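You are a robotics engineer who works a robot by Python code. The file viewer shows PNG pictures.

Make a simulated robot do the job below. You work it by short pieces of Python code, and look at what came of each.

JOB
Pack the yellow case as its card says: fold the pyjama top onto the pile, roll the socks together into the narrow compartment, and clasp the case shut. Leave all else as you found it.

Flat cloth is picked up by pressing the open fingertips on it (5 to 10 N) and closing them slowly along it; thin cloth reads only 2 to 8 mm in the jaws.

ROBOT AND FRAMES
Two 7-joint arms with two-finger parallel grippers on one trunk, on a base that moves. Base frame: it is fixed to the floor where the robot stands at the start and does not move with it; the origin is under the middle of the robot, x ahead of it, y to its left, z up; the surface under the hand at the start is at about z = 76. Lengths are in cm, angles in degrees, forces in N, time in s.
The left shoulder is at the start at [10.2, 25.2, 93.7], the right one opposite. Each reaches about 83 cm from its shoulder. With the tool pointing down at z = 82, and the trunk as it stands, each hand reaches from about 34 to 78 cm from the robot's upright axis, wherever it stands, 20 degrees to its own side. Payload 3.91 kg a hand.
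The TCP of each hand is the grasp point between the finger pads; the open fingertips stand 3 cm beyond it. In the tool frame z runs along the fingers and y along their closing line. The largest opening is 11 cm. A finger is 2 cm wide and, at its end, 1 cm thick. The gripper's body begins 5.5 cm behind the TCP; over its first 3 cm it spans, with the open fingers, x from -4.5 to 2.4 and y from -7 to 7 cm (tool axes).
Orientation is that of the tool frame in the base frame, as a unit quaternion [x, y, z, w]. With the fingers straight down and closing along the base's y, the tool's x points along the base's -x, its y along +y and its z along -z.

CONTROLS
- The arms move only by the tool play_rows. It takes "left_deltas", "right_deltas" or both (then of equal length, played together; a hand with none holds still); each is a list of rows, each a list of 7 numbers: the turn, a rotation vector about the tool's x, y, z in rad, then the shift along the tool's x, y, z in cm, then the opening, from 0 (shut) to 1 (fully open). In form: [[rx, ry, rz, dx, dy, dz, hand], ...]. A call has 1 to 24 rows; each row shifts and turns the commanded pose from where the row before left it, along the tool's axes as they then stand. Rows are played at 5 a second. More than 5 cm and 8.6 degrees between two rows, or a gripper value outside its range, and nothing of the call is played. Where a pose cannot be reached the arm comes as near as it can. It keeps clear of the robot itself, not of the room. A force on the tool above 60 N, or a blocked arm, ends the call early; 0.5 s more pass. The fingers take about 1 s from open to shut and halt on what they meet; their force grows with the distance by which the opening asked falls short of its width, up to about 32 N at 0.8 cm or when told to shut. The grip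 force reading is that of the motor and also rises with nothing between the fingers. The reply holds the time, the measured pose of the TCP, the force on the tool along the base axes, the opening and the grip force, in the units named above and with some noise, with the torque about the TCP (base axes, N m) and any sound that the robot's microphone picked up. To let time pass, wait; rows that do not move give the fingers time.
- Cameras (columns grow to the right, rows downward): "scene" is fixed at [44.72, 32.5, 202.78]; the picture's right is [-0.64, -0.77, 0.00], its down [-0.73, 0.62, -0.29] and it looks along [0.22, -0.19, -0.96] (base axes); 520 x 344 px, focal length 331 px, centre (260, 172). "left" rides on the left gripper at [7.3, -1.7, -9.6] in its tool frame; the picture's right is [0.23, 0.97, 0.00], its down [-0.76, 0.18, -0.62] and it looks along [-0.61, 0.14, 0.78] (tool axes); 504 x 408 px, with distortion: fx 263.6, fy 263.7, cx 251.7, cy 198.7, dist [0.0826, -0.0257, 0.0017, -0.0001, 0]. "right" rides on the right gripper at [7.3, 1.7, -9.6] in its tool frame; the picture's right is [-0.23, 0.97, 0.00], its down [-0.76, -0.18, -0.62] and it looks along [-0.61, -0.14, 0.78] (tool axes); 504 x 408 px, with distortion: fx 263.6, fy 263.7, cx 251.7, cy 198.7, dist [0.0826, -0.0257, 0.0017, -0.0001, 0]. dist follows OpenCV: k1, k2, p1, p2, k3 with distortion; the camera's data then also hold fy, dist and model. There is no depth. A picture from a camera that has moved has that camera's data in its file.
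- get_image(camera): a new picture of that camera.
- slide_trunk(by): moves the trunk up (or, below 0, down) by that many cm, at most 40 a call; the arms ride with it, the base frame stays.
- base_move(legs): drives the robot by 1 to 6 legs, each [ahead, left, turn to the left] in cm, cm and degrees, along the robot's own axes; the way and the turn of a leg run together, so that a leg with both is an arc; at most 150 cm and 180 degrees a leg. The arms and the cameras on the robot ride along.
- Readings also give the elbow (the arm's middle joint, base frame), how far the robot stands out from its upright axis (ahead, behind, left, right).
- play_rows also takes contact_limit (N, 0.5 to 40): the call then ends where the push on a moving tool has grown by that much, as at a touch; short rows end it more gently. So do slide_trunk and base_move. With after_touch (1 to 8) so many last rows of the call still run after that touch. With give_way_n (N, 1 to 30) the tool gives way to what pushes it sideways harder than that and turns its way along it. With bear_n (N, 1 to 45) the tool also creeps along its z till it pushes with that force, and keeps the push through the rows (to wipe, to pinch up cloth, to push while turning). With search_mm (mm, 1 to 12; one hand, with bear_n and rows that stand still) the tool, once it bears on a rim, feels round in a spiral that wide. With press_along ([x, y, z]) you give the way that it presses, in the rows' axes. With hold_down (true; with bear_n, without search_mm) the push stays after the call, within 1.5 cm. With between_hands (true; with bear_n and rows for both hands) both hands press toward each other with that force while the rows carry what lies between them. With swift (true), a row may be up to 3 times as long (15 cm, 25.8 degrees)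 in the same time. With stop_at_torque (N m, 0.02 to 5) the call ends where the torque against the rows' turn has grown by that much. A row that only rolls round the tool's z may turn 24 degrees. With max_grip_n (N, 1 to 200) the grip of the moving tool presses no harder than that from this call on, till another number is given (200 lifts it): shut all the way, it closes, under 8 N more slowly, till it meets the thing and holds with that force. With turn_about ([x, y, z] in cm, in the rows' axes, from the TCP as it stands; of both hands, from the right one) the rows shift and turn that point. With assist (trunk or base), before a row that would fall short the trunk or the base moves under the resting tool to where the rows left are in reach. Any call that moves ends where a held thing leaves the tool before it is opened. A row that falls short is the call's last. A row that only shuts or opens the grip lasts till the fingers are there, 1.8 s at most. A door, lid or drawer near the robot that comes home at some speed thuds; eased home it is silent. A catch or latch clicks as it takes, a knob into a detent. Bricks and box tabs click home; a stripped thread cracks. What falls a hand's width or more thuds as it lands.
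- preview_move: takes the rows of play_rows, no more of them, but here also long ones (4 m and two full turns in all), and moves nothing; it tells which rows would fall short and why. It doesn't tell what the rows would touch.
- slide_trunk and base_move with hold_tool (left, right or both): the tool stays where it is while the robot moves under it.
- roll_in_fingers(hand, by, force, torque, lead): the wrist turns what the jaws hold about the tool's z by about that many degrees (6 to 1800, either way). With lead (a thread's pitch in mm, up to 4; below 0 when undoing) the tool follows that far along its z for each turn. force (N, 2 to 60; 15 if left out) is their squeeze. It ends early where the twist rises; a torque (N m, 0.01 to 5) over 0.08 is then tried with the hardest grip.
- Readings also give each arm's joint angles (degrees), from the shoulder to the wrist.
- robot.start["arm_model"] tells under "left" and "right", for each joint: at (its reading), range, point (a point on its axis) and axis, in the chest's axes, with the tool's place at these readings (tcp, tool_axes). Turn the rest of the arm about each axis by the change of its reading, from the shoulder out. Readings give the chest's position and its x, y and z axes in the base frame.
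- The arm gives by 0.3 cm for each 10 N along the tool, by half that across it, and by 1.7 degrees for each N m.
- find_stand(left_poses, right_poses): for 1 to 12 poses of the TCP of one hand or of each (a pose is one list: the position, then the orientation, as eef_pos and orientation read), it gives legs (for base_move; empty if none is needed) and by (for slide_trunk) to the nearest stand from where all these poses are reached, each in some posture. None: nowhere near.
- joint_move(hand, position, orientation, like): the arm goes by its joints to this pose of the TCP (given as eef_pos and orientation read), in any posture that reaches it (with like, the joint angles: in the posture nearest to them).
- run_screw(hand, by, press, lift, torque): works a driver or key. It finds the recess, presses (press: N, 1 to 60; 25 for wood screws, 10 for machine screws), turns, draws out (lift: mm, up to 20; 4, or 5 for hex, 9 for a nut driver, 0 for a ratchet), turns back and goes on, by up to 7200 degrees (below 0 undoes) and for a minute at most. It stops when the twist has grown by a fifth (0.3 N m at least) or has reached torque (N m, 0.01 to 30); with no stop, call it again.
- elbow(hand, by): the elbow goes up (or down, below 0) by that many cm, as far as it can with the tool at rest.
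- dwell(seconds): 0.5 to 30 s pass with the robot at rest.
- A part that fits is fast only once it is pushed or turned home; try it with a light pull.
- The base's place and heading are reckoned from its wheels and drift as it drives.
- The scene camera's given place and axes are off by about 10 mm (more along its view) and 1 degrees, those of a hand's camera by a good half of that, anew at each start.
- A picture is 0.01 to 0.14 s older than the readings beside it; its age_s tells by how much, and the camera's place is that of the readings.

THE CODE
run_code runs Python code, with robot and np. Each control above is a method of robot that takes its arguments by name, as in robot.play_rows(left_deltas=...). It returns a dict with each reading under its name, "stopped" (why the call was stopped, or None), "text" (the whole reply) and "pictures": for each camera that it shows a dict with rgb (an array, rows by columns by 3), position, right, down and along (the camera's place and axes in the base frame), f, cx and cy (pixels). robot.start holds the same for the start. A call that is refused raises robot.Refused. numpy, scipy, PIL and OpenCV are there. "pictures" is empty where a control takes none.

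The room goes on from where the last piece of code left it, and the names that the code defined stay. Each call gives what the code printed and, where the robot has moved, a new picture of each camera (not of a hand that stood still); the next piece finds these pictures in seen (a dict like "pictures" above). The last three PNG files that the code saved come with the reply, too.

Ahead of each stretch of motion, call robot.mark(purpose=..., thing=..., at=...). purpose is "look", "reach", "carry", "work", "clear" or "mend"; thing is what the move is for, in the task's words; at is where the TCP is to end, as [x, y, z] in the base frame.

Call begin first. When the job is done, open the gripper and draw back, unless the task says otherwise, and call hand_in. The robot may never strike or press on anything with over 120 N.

Request:
begin()

```text
The code runs in /workdir/runs/start0.
clock: 0.0
left_eef_pos: [42.68, 7.5, 100.76]
left_orientation: [-0.003, 1.0, -0.001, 0.001]
left_contact_force: [0.0, 0.0, 0.0]
left_ft_torque: [0.0, 0.0, 0.0]
left_width: 11.01
left_gripper_force: 0.0
left_joint angles: [158.4, 24.3, -78.2, 101.5, -58.0, 106.1, -95.0]
left_elbow: [37.4, 36.2, 109.7]
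right_eef_pos: [40.18, -36.7, 98.13]
right_orientation: [0.001, 1.0, -0.003, 0.003]
right_contact_force: [0.0, 0.0, 0.0]
right_ft_torque: [0.0, 0.0, 0.0]
right_width: 11.01
right_gripper_force: 0.0
right_joint angles: [168.5, 71.0, -91.4, 114.8, 118.1, -116.1, 50.3]
right_elbow: [20.91, -55.7, 102.31]
trunk travel left (down, up): [-19.7, 31.8]
robot x, y, heading: [-0.26, -0.02, -0.3]
stands out: [48.0, 32.0, 43.0, 62.0]
chest position: [8.67, 0.0, 94.97]
chest axes: [[0.7754, 0.0, -0.6315], [0.0, 1.0, 0.0], [0.6315, 0.0, 0.7754]]
at 0 s; pictures: scene, right, left
```

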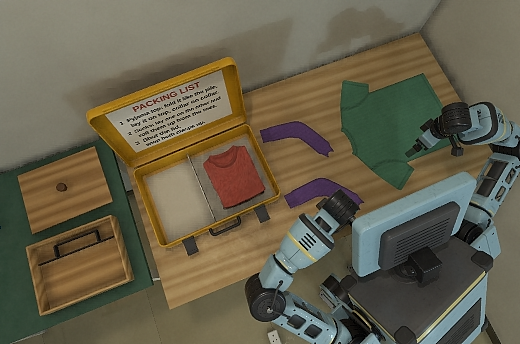

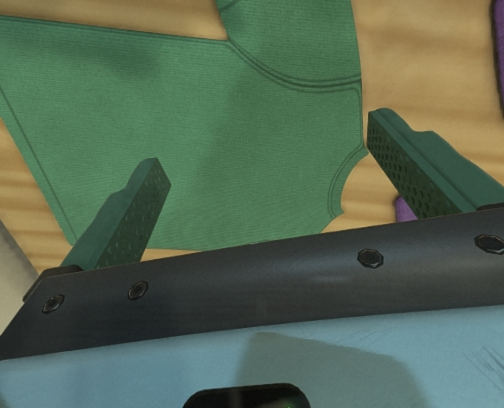

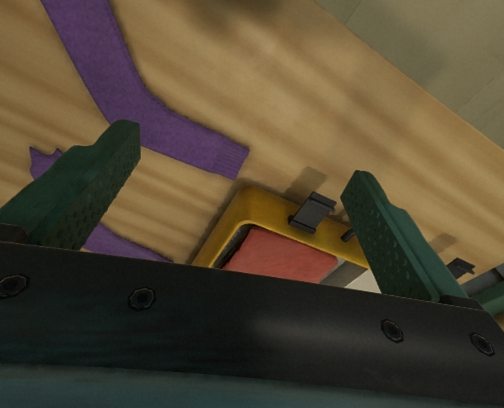

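```python
from PIL import Image
import cv2, os
print(robot.start.keys())
print(robot.start['text'] if 'text' in robot.start else '')
P=robot.start['pictures']
for k,v in P.items():
    print(k,{a:b for a,b in v.items() if a!='rgb'})
im=Image.fromarray(P['scene']['rgb'])
im.crop((80,50,290,260)).resize((1260,1260),Image.BICUBIC).save('a.png')
im.crop((240,50,490,230)).resize((1500,1080),Image.BICUBIC).save('b.png')
im.resize((1560,1032),Image.BICUBIC).save('c.png')
print(robot.start['arm_model'])
```

```text
dict_keys(['stopped', 'text', 'clock', 'left_eef_pos', 'left_orientation', 'left_contact_force', 'left_ft_torque', 'left_width', 'left_gripper_force', 'left_joint angles', 'left_elbow', 'right_eef_pos', 'right_orientation', 'right_contact_force', 'right_ft_torque', 'right_width', 'right_gripper_force', 'right_joint angles', 'right_elbow', 'trunk travel left (down, up)', 'robot x, y, heading', 'stands out', 'chest position', 'chest axes', 'pictures', 'arm_model'])
clock: 0.0
left_eef_pos: [42.68, 7.5, 100.76]
left_orientation: [-0.003, 1.0, -0.001, 0.001]
left_contact_force: [0.0, 0.0, 0.0]
left_ft_torque: [0.0, 0.0, 0.0]
left_width: 11.01
left_gripper_force: 0.0
left_joint angles: [158.4, 24.3, -78.2, 101.5, -58.0, 106.1, -95.0]
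left_elbow: [37.4, 36.2, 109.7]
right_eef_pos: [40.18, -36.7, 98.13]
right_orientation: [0.001, 1.0, -0.003, 0.003]
right_contact_force: [0.0, 0.0, 0.0]
right_ft_torque: [0.0, 0.0, 0.0]
right_width: 11.01
right_gripper_force: 0.0
right_joint angles: [168.5, 71.0, -91.4, 114.8, 118.1, -116.1, 50.3]
right_elbow: [20.91, -55.7, 102.31]
trunk travel left (down, up): [-19.7, 31.8]
robot x, y, heading: [-0.26, -0.02, -0.3]
stands out: [48.0, 32.0, 43.0, 62.0]
chest position: [8.67, 0.0, 94.97]
chest axes: [[0.7754, 0.0, -0.6315], [0.0, 1.0, 0.0], [0.6315, 0.0, 0.7754]]
scene {'position': array([ 44.72,  32.5 , 202.78]), 'right': array([-0.6427, -0.7661,  0.    ]), 'down': array([-0.7336,  0.6153, -0.2885]), 'along': array([ 0.221 , -0.1854, -0.9575]), 'f': 331.3, 'cx': 260.0, 'cy': 172.0, 'age_s': 0.027}
right {'position': array([ 32.94, -34.88, 107.57]), 'right': array([ 0.2272,  0.9738, -0.003 ]), 'down': array([ 0.7579, -0.175 ,  0.6284]), 'along': array([ 0.6116, -0.1451, -0.7778]), 'f': 263.6, 'cx': 251.7, 'cy': 198.7, 'fy': 263.7, 'dist': array([ 0.0826, -0.0257,  0.0017, -0.0001,  0.    ]), 'model': 'radial', 'age_s': 0.053}
left {'position': array([ 35.42,   5.78, 110.3 ]), 'right': array([-2.339e-01,  9.722e-01,  1.000e-04]), 'down': array([0.759 , 0.1825, 0.625 ]), 'along': array([ 0.6076,  0.1463, -0.7806]), 'f': 263.6, 'cx': 251.7, 'cy': 198.7, 'fy': 263.7, 'dist': array([ 0.0826, -0.0257,  0.0017, -0.0001,  0.    ]), 'model': 'radial', 'age_s': 0.041}
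{'left': {'at': [158.44, 24.3, -78.22, 101.51, -57.96, 106.1, -94.99], 'range': [[-66.0, 170.0], [-23.0, 147.0], [-147.0, 147.0], [2.0, 144.0], [-164.0, 164.0], [-115.0, 115.0], [-172.0, 172.0]], 'point': [[2.0, 18.2, 0.0], [2.0, 25.2, 0.0], [5.34, 29.31, 8.46], [13.02, 36.22, 29.56], [12.92, 27.5, 34.99], [10.67, 7.52, 40.66], [14.16, 7.51, 36.4]], 'axis': [[0.0, -1.0, 0.0], [-0.93, 0.0, 0.3675], [-0.3349, -0.4116, -0.8476], [0.9413, -0.186, -0.2817], [0.1077, 0.9564, -0.2716], [0.7706, 0.0923, 0.6306], [-0.6334, 0.0011, 0.7738]], 'slides': [False, False, False, False, False, False, False], 'tcp': [22.71, 7.5, 25.96], 'tool_axes': [[-0.7738, -0.0053, -0.6334], [-0.0035, 1.0, -0.0042], [0.6334, -0.0011, -0.7738]]}, 'right': {'at': [168.51, 70.96, -91.43, 114.77, 118.09, -116.13, 50.26], 'range': [[-66.0, 170.0], [-23.0, 147.0], [-147.0, 147.0], [2.0, 144.0], [-164.0, 164.0], [-115.0, 115.0], [-172.0, 172.0]], 'point': [[2.0, -18.2, 0.0], [2.0, -25.2, 0.0], [2.65, -34.64, 3.19], [4.8, -55.68, 13.4], [6.88, -51.04, 22.34], [10.34, -36.58, 37.01], [13.84, -36.62, 32.77]], 'axis': [[0.0, -1.0, 0.0], [0.98, 0.0, -0.1992], [0.065, -0.9453, 0.3197], [-0.975, 0.0082, 0.2223], [0.1659, 0.6922, 0.7024], [0.5898, -0.6405, 0.4918], [0.6364, -0.0062, -0.7713]], 'slides': [False, False, False, False, False, False, False], 'tcp': [22.43, -36.7, 22.35], 'tool_axes': [[-0.7713, 0.0015, -0.6365], [0.0052, 1.0, -0.0038], [0.6364, -0.0062, -0.7713]]}}
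at 0 s; pictures: a.png, b.png, c.png
```

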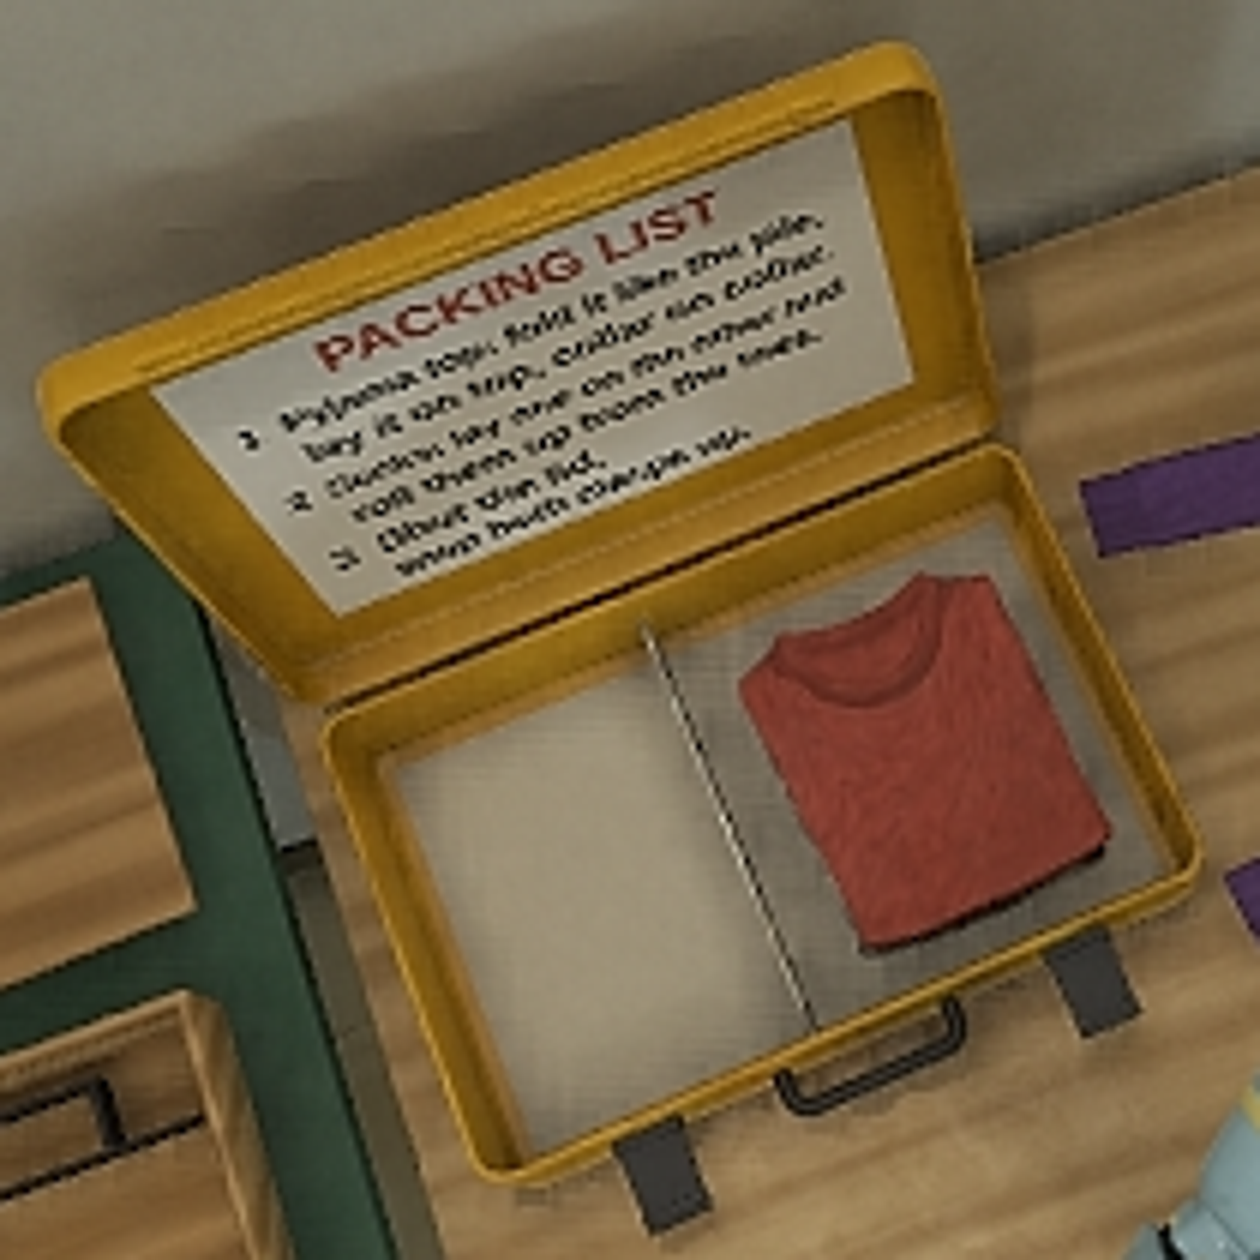

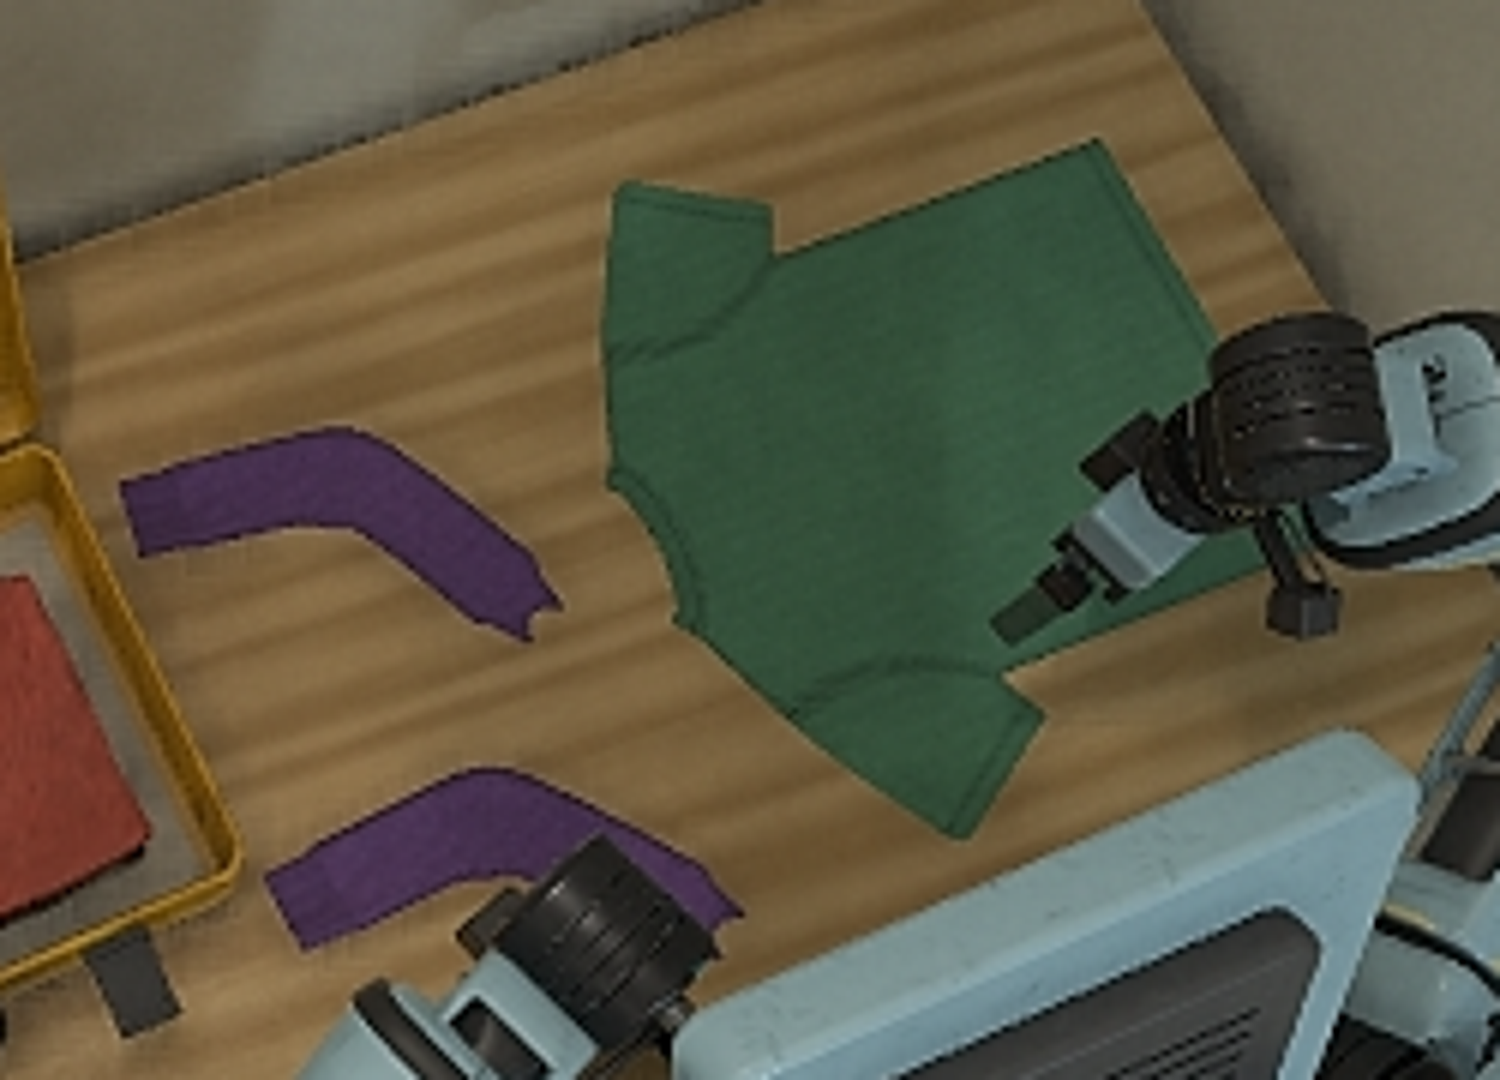

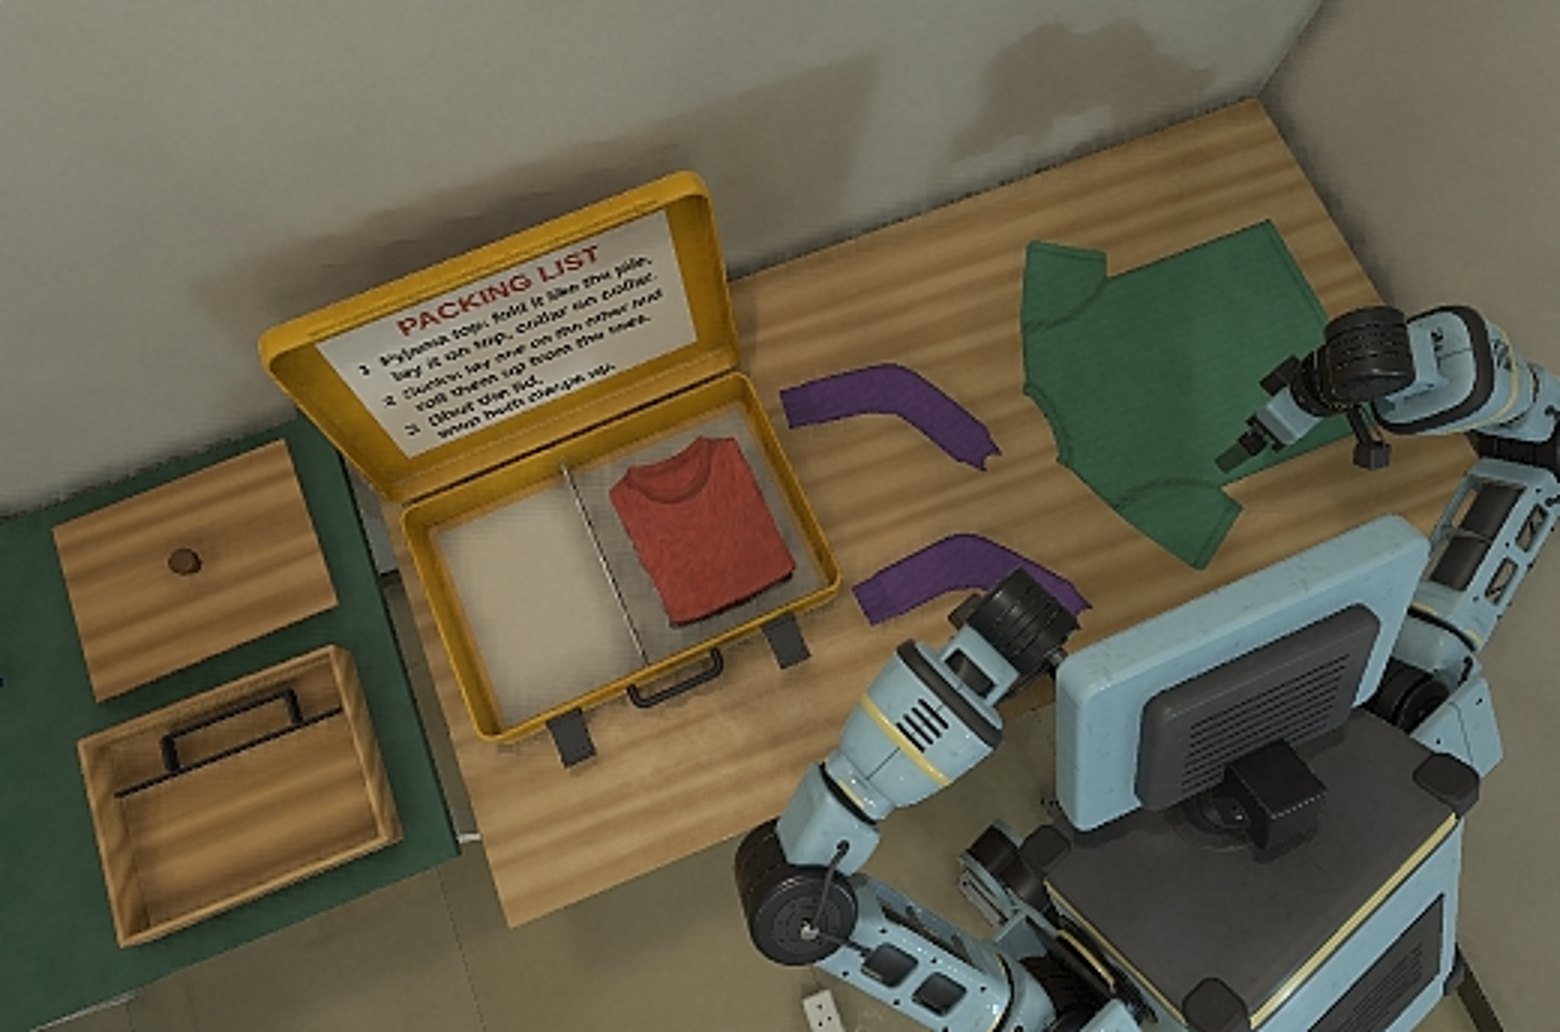

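```python
from scipy.spatial.transform import Rotation as Rot
from PIL import ImageDraw
def proj(c,Pts):
    Pts=np.asarray(Pts,float); d=Pts-c['position']
    x=d@c['right']/(d@c['along']); y=d@c['down']/(d@c['along'])
    if 'dist' in c:
        k1,k2,p1,p2,k3=c['dist']; r2=x*x+y*y
        g=1+k1*r2+k2*r2*r2
        g=np.where(r2>3,1e3,g)
        x,y=x*g+2*p1*x*y+p2*(r2+2*x*x), y*g+p1*(r2+2*y*y)+2*p2*x*y
    u=c['f']*x+c['cx']; v=c.get('fy',c['f'])*y+c['cy']
    bad=(d@c['along'])<=0
    return np.stack([np.where(bad,-1e4,u),np.where(bad,-1e4,v)],-1)
def ray(c,u,v):
    if 'dist' in c:
        K=np.array([[c['f'],0,c['cx']],[0,c['fy'],c['cy']],[0,0,1]])
        x,y=cv2.undistortPoints(np.array([[[u,v]]],float),K,np.array(c['dist']))[0,0]
    else: x,y=(u-c['cx'])/c['f'],(v-c['cy'])/c['f']
    d=c['along']+x*c['right']+y*c['down']; return d/np.linalg.norm(d)
def hit(c,u,v,z=76):
    d=ray(c,u,v); return c['position']+d*(z-c['position'][2])/d[2]
def tri(obs):
    A=np.zeros((3,3));b=np.zeros(3)
    for c,u,v in obs:
        d=ray(c,u,v);M=np.eye(3)-np.outer(d,d);A+=M;b+=M@c['position']
    p=np.linalg.solve(A,b)
    return p,[float(np.linalg.norm(np.cross(p-c['position'],ray(c,u,v)))) for c,u,v in obs]
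def ortho(c,xr,yr,z=76,s=10,grid=10,name=None):
    xs=np.arange(xr[1],xr[0],-1/s); ys=np.arange(yr[1],yr[0],-1/s)
    X,Y=np.meshgrid(xs,ys,indexing='ij')
    uv=proj(c,np.stack([X,Y,np.full_like(X,z)],-1)).astype(np.float32)
    im=Image.fromarray(cv2.remap(c['rgb'],uv[...,0],uv[...,1],cv2.INTER_CUBIC))
    d=ImageDraw.Draw(im,'RGBA')
    if grid:
        for x in np.arange(np.ceil(xr[0]/grid)*grid,xr[1],grid):
            d.line([(0,(xr[1]-x)*s),(im.size[0],(xr[1]-x)*s)],fill=(255,255,255,70)); d.text((2,(xr[1]-x)*s),'%g'%x,fill=(255,255,0,255))
        for y in np.arange(np.ceil(yr[0]/grid)*grid,yr[1],grid):
            d.line([((yr[1]-y)*s,0),((yr[1]-y)*s,im.size[1])],fill=(255,255,255,70)); d.text(((yr[1]-y)*s+2,2),'%g'%y,fill=(255,255,0,255))
    if name: im.save(name)
    return im
def snap(cam,n=1):
    cs=[robot.get_image(camera=cam) for i in range(n)]
    cs=[c['pictures'][cam] if 'pictures' in c else c for c in cs]
    c=dict(cs[-1]); c['rgb']=np.mean([k['rgb'] for k in cs],0).astype(np.uint8); return c
S0=snap('scene',6)
ortho(S0,(0,125),(-80,80),76,9,10,'a.png')
ortho(P['right'],(15,85),(-75,0),76,14,5,'b.png')
ortho(P['left'],(15,85),(-20,55),76,14,5,'c.png')
print(robot.get_image(camera='scene').keys())
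```

```text
dict_keys(['stopped', 'text', 'taken', 'pictures'])
at 0 s; pictures: a.png, b.png, c.png
```

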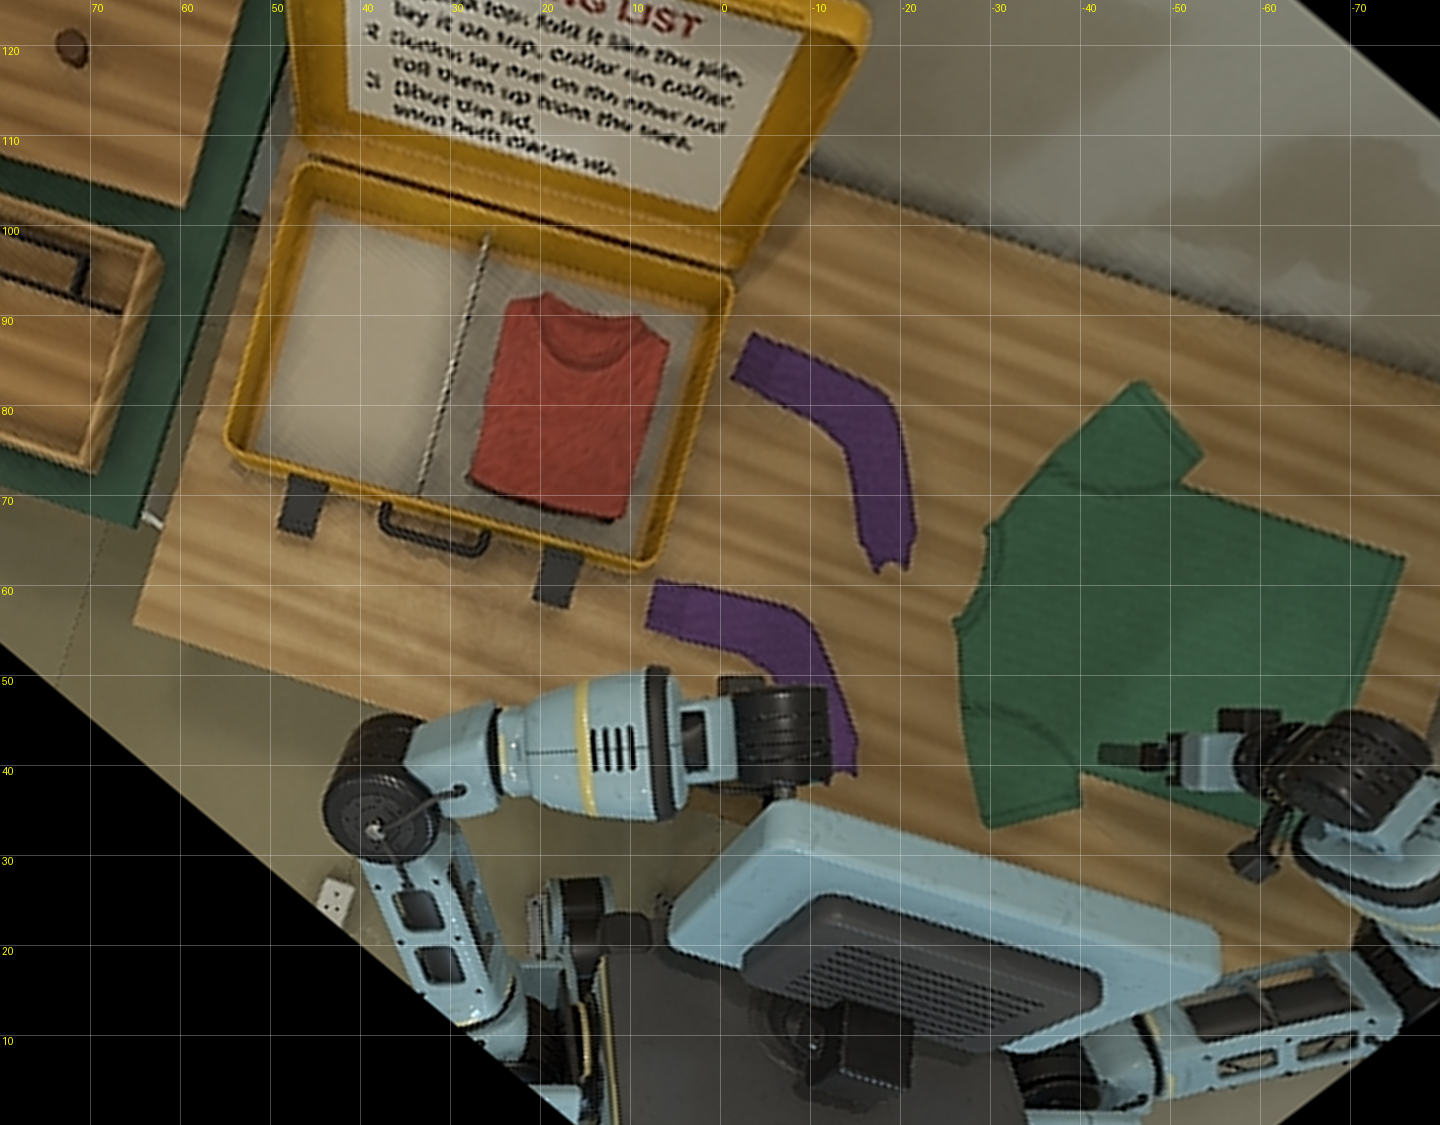

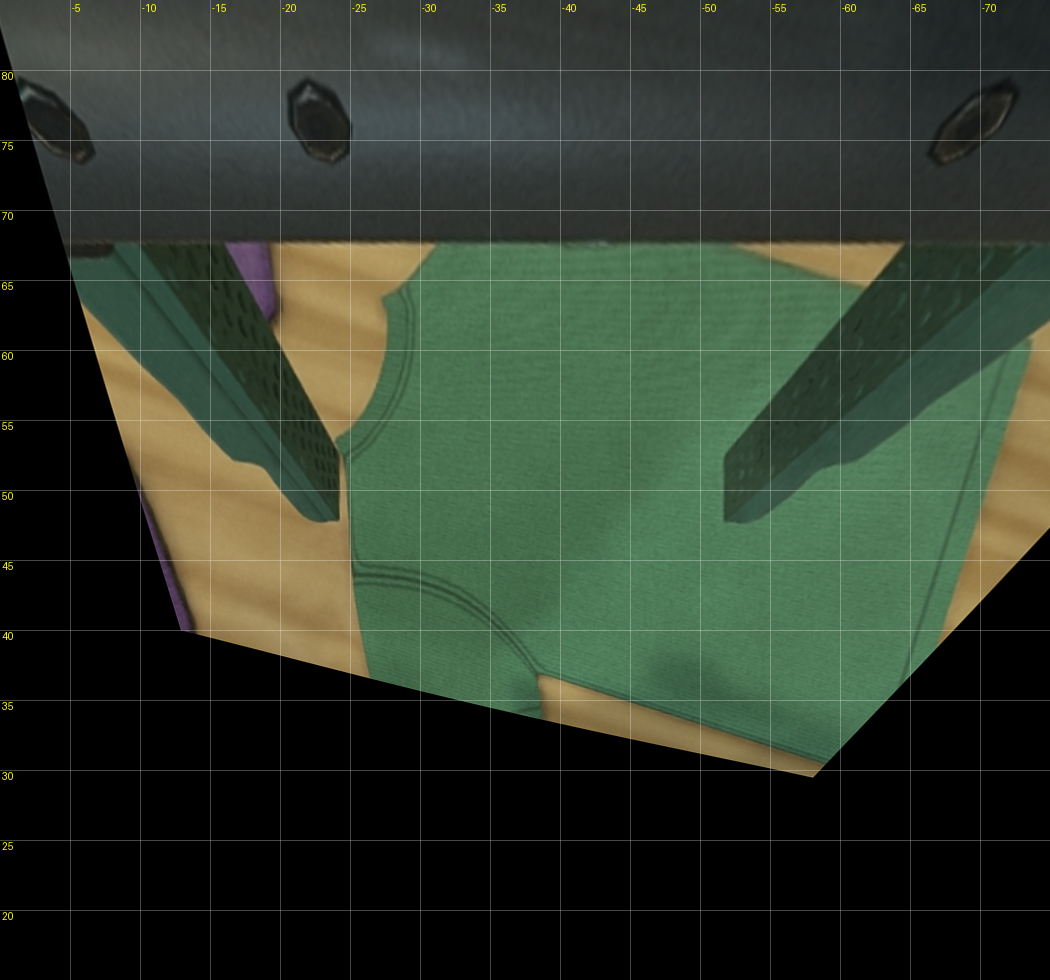

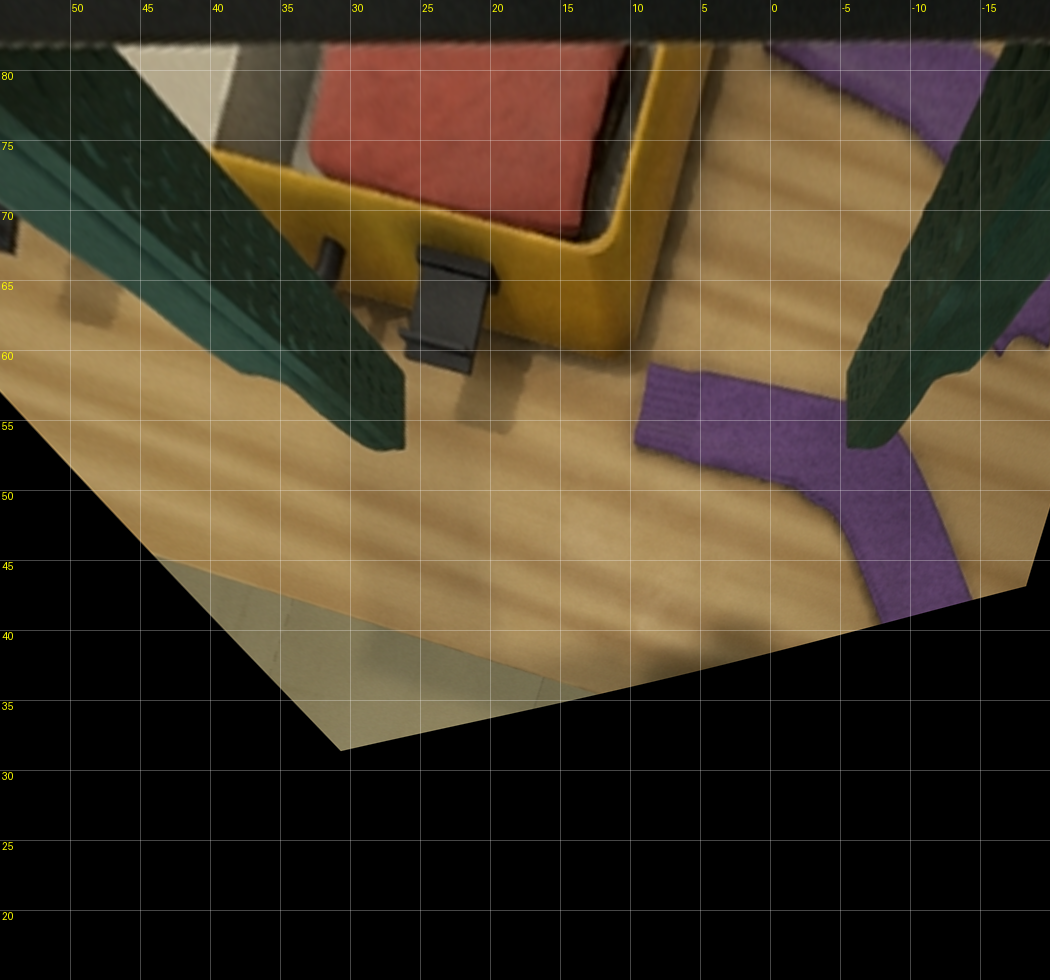

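```python
R0=snap('right',4); L0=snap('left',4)
def crop(c,box,k,name,step=10):
    im=Image.fromarray(c['rgb']).crop(box); w,h=im.size
    im=im.resize((w*k,h*k),Image.BICUBIC); d=ImageDraw.Draw(im,'RGBA')
    if step:
        for u in range(-(-box[0]//step)*step,box[2],step):
            X=(u-box[0]+.5)*k; d.line([(X,0),(X,h*k)],fill=(255,255,255,45)); d.text((X+1,1),str(u),fill=(255,255,0,255))
        for v in range(-(-box[1]//step)*step,box[3],step):
            Y=(v-box[1]+.5)*k; d.line([(0,Y),(w*k,Y)],fill=(255,255,255,45)); d.text((1,Y+1),str(v),fill=(255,255,0,255))
    if name: im.save(name)
    return im
crop(S0,(240,20,500,230),6,'a.png')
crop(R0,(0,0,504,300),3,'b.png',20)
crop(L0,(0,0,504,320),3,'c.png',20)
```

```text
at 0 s; pictures: a.png, b.png, c.png
```

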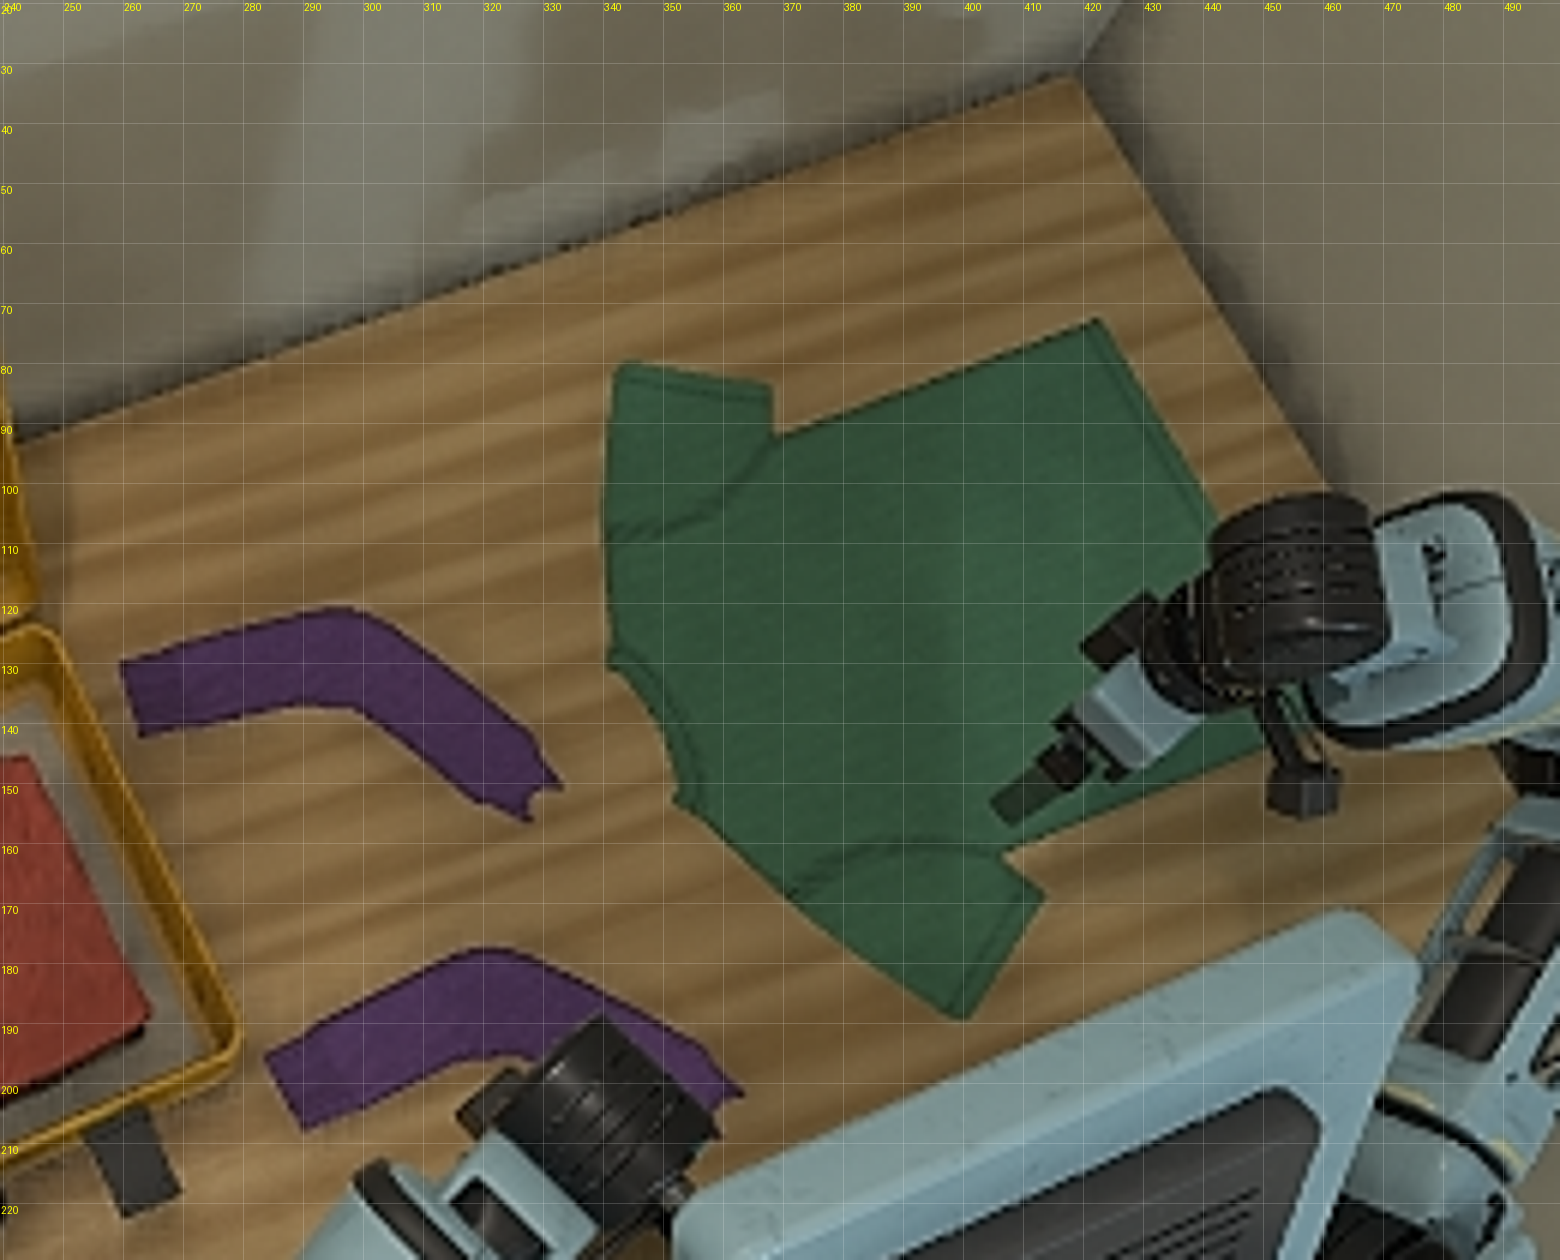

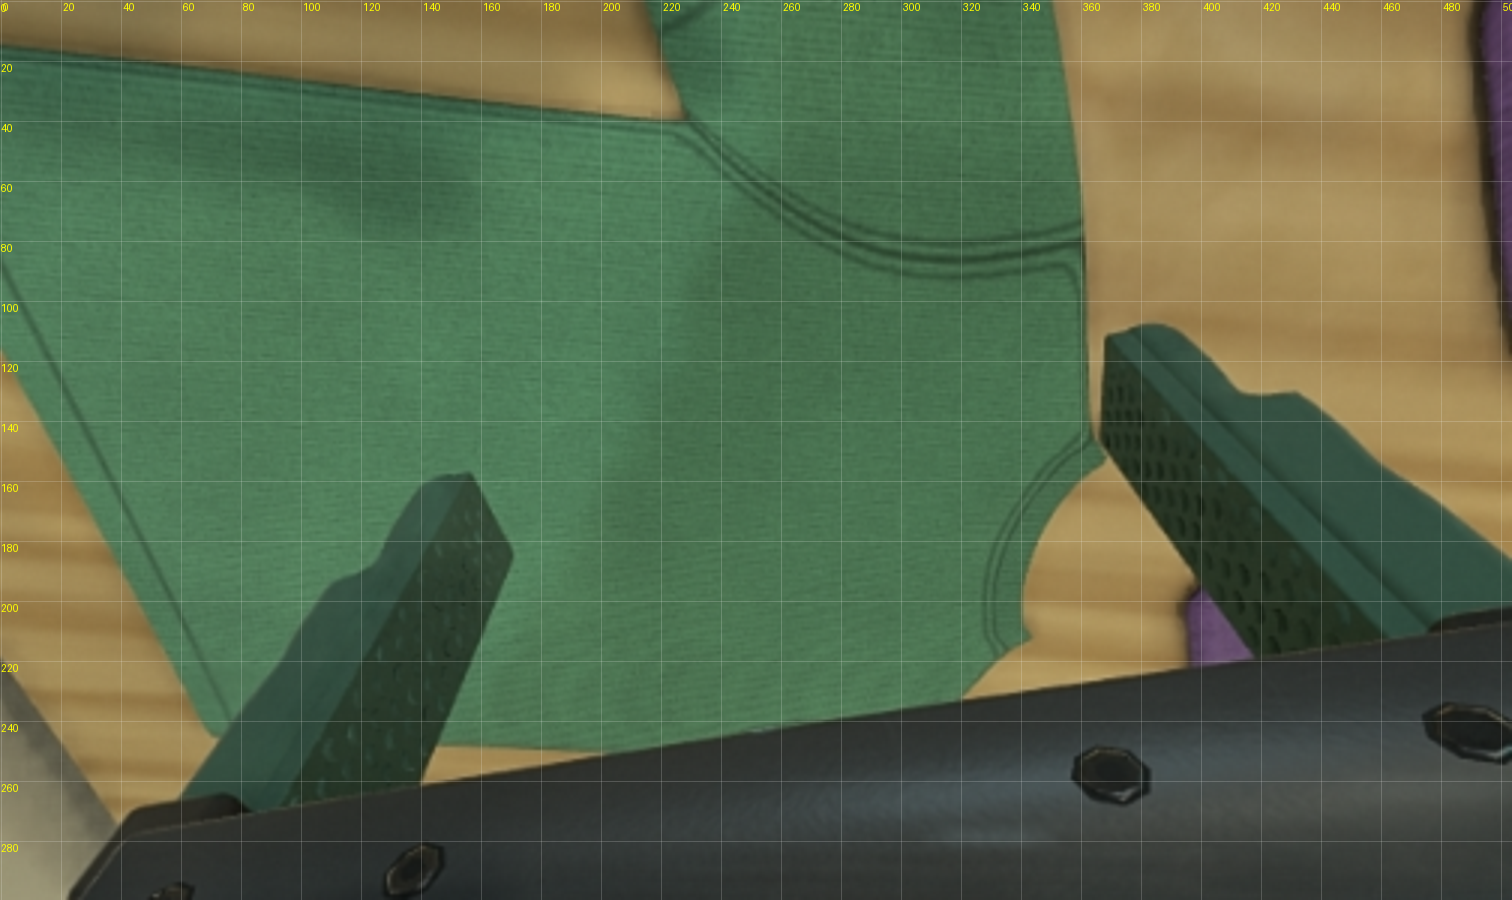

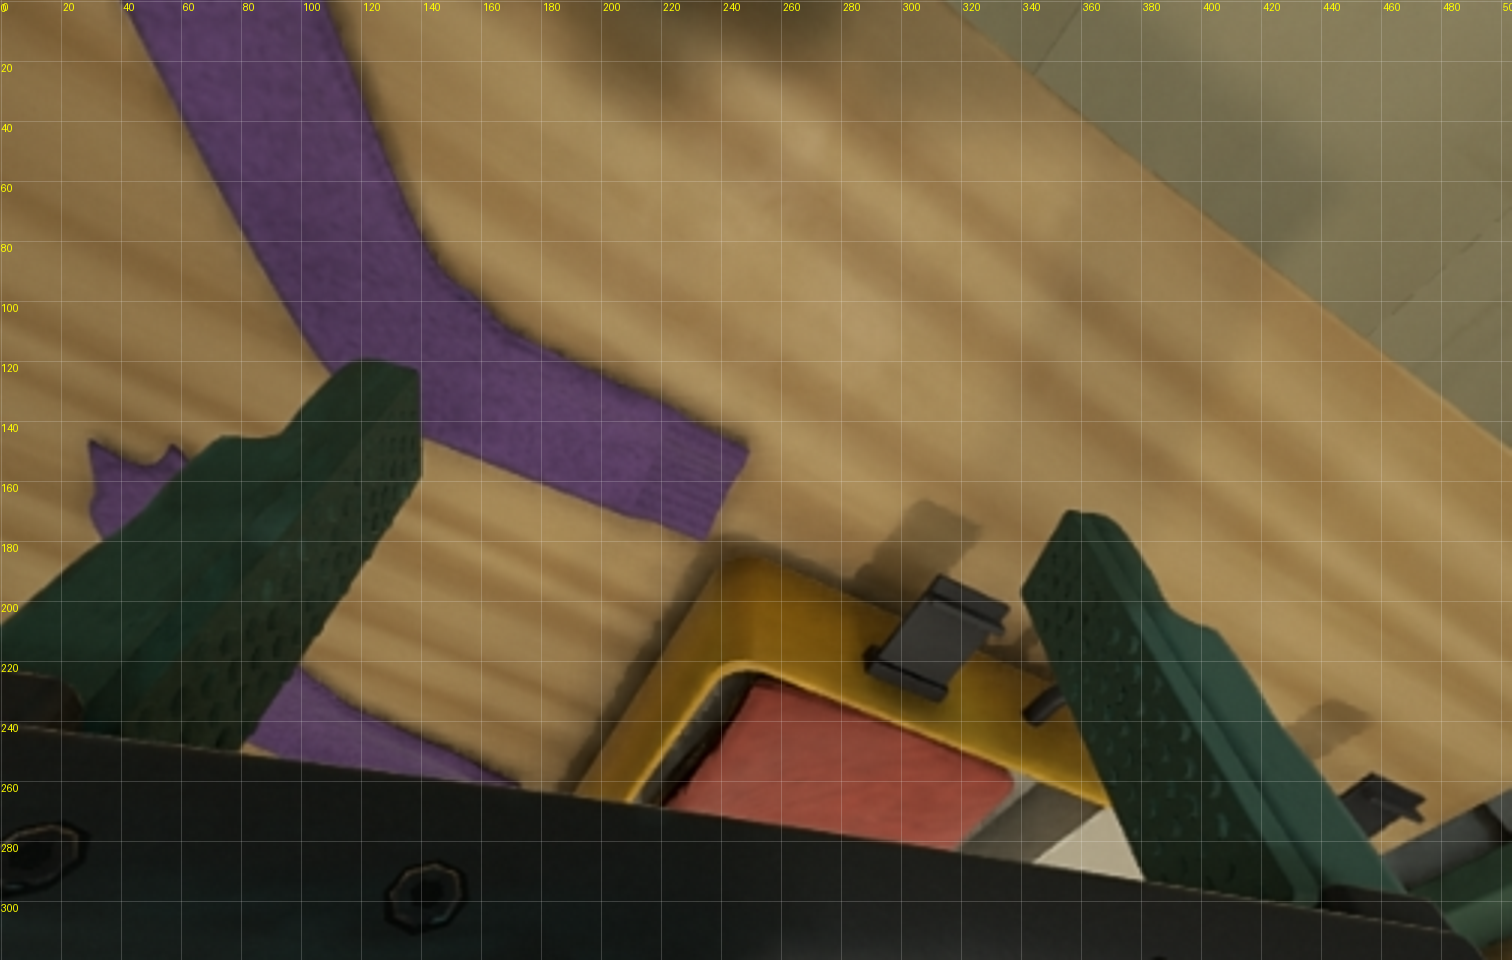

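```python
from scipy.optimize import least_squares
def adj(c,p):
    c=dict(c); R=Rot.from_rotvec(p[3:6]); c['position']=c['position']+p[:3]
    for k in('right','down','along'): c[k]=R.apply(c[k])
    return c
M=[(R0,(228.5,39.5),(406,161.5),76.2),(R0,(368,153),(351.3,152.8),76.2),(R0,(343.5,212.5),(340.5,130.3),76.2),(R0,(69,245.5),(422.5,72.5),76.2),(R0,(360.5,80),(370.5,168.5),76.2),
(L0,(249,149.5),(290,207.8),76.4),(L0,(235,179.5),(283.3,195.3),76.4),(L0,(29.5,146),(333.2,150.8),76.4),(L0,(57,147.5),(327.8,156.5),76.4)]
def res(p):
    s=adj(S0,p[:6]); r=adj(R0,p[6:12]); l=adj(L0,p[12:18]); o=[]
    for c,a,b,z in M:
        cc=r if c is R0 else l
        o+=list((hit(cc,*a,z+p[18])-hit(s,*b,z+p[18]))[:2]/0.2)
    o+=list(p[:3]/np.array([1,1,1.5]))+list(p[3:6]/np.radians(.8))
    for k in(6,12): o+=list(p[k:k+3]/.5)+list(p[k+3:k+6]/np.radians(.5))
    o.append(p[18]/.5)
    return np.array(o)
f=least_squares(res,np.zeros(19)); print(np.round(f.x,3), np.round(f.fun,1))
SC=f.x[:6].copy()
def scn(n=4): return adj(snap('scene',n),SC)
S0c=adj(S0,SC)
for nm,uv in dict(tFL=(170.5,309),tFR=(419,32),tb=(243,93.5),tr=(461,101.5),tf=(245,279)).items(): print(nm,hit(S0c,*uv).round(1))
a=hit(S0c,243,93.5);b=hit(S0c,419,32);print(np.degrees(np.arctan2(*(a-b)[:2])))
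a=hit(L0,312,0);b=hit(L0,503,150);print(a,b,np.degrees(np.arctan2(*(b-a)[:2])))
a=hit(R0,0,14.5);b=hit(R0,228,39.5);print(a,b,np.degrees(np.arctan2(*(b-a)[:2])))
```

```text
[-0.671  0.35   0.165  0.007  0.016  0.003  0.193 -0.108  0.1    0.001
 -0.001 -0.003 -0.025  0.021 -0.328  0.003  0.003 -0.003  0.21 ] [ 0.   0.2 -0.5 -0.4  0.3  0.4  0.  -0.   0.1 -0.1 -0.3 -0.6  0.2  0.8
  0.6 -0.2 -0.5 -0.1 -0.7  0.3  0.1  0.5  1.1  0.2  0.4 -0.2  0.2  0.1
 -0.1 -0.3 -0.1  0.  -0.7  0.4  0.4 -0.3  0.4]
tFL [52.7 66.3 76. ]
tFR [ 75.9 -88.3  76. ]
tb [102.7  -7.3  76. ]
tr [ 40.6 -76.3  76. ]
tf [43.6 39.6 76. ]
18.289208811185844
[35.51900327 12.11163657 76.        ] [45.46546635 44.10988309 76.        ] 17.267543772058833
[ 30.46339377 -58.90954572  76.        ] [ 36.91116667 -38.37951869  76.        ] 17.435703817054602
at 0 s; pictures: none, as the robot has not moved
```

```python
A=np.radians(-17.5); RT=Rot.from_euler('z',A)   # table frame -> base frame
def T2B(p): return RT.apply(np.asarray(p,float))
def B2T(p): return RT.inv().apply(np.asarray(p,float))
def camT(c):
    c=dict(c)
    for k in('position','right','down','along'): c[k]=B2T(c[k])
    return c
S0t=camT(S0c); R0t=camT(adj(R0,f.x[6:12])); L0t=camT(adj(L0,f.x[12:18]))
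ortho(S0t,(10,115),(-75,90),76.2,9,10,'a.png')
ortho(S0t,(28,92),(-62,22),76.3,16,5,'b.png')
for nm,uv in dict(sl_far_top=(342.3,79.5),sl_far_bot=(368.3,83.3),arm_far=(368.3,92.3),hem_far=(422.5,72.5),col_far=(340.5,130.3),col_near=(351.3,152.8),sl_near_top=(400.3,189.8),sl_near_bot=(414,168.8),arm_near=(406,161.5),sh_near=(370.5,168.5),sh_far=(339.7,109.5),tFR=(419,32),tr=(461,101.5),tFL=(170.5,309)).items(): print(nm,hit(S0t,*uv,76.3).round(1))
crop(S0,(80,50,290,260),7,'c.png')
```

```text
sl_far_top [ 90.  -18.3  76.3]
sl_far_bot [ 84.2 -27.8  76.3]
arm_far [ 80.3 -25.8  76.3]
hem_far [ 80.  -52.2  76.3]
col_far [69.  -7.1 76.3]
col_near [58.6 -6.8 76.3]
sl_near_top [ 37.5 -17.8  76.3]
sl_near_bot [ 43.  -27.   76.3]
arm_near [ 46.9 -25.6  76.3]
sh_near [ 49.7 -11.   76.3]
sh_far [ 77.7 -10.9  76.3]
tFR [ 98.8 -61.2  76.3]
tr [ 61.6 -60.3  76.3]
tFL [30.3 79.  76.3]
at 0 s; pictures: a.png, b.png, c.png
```

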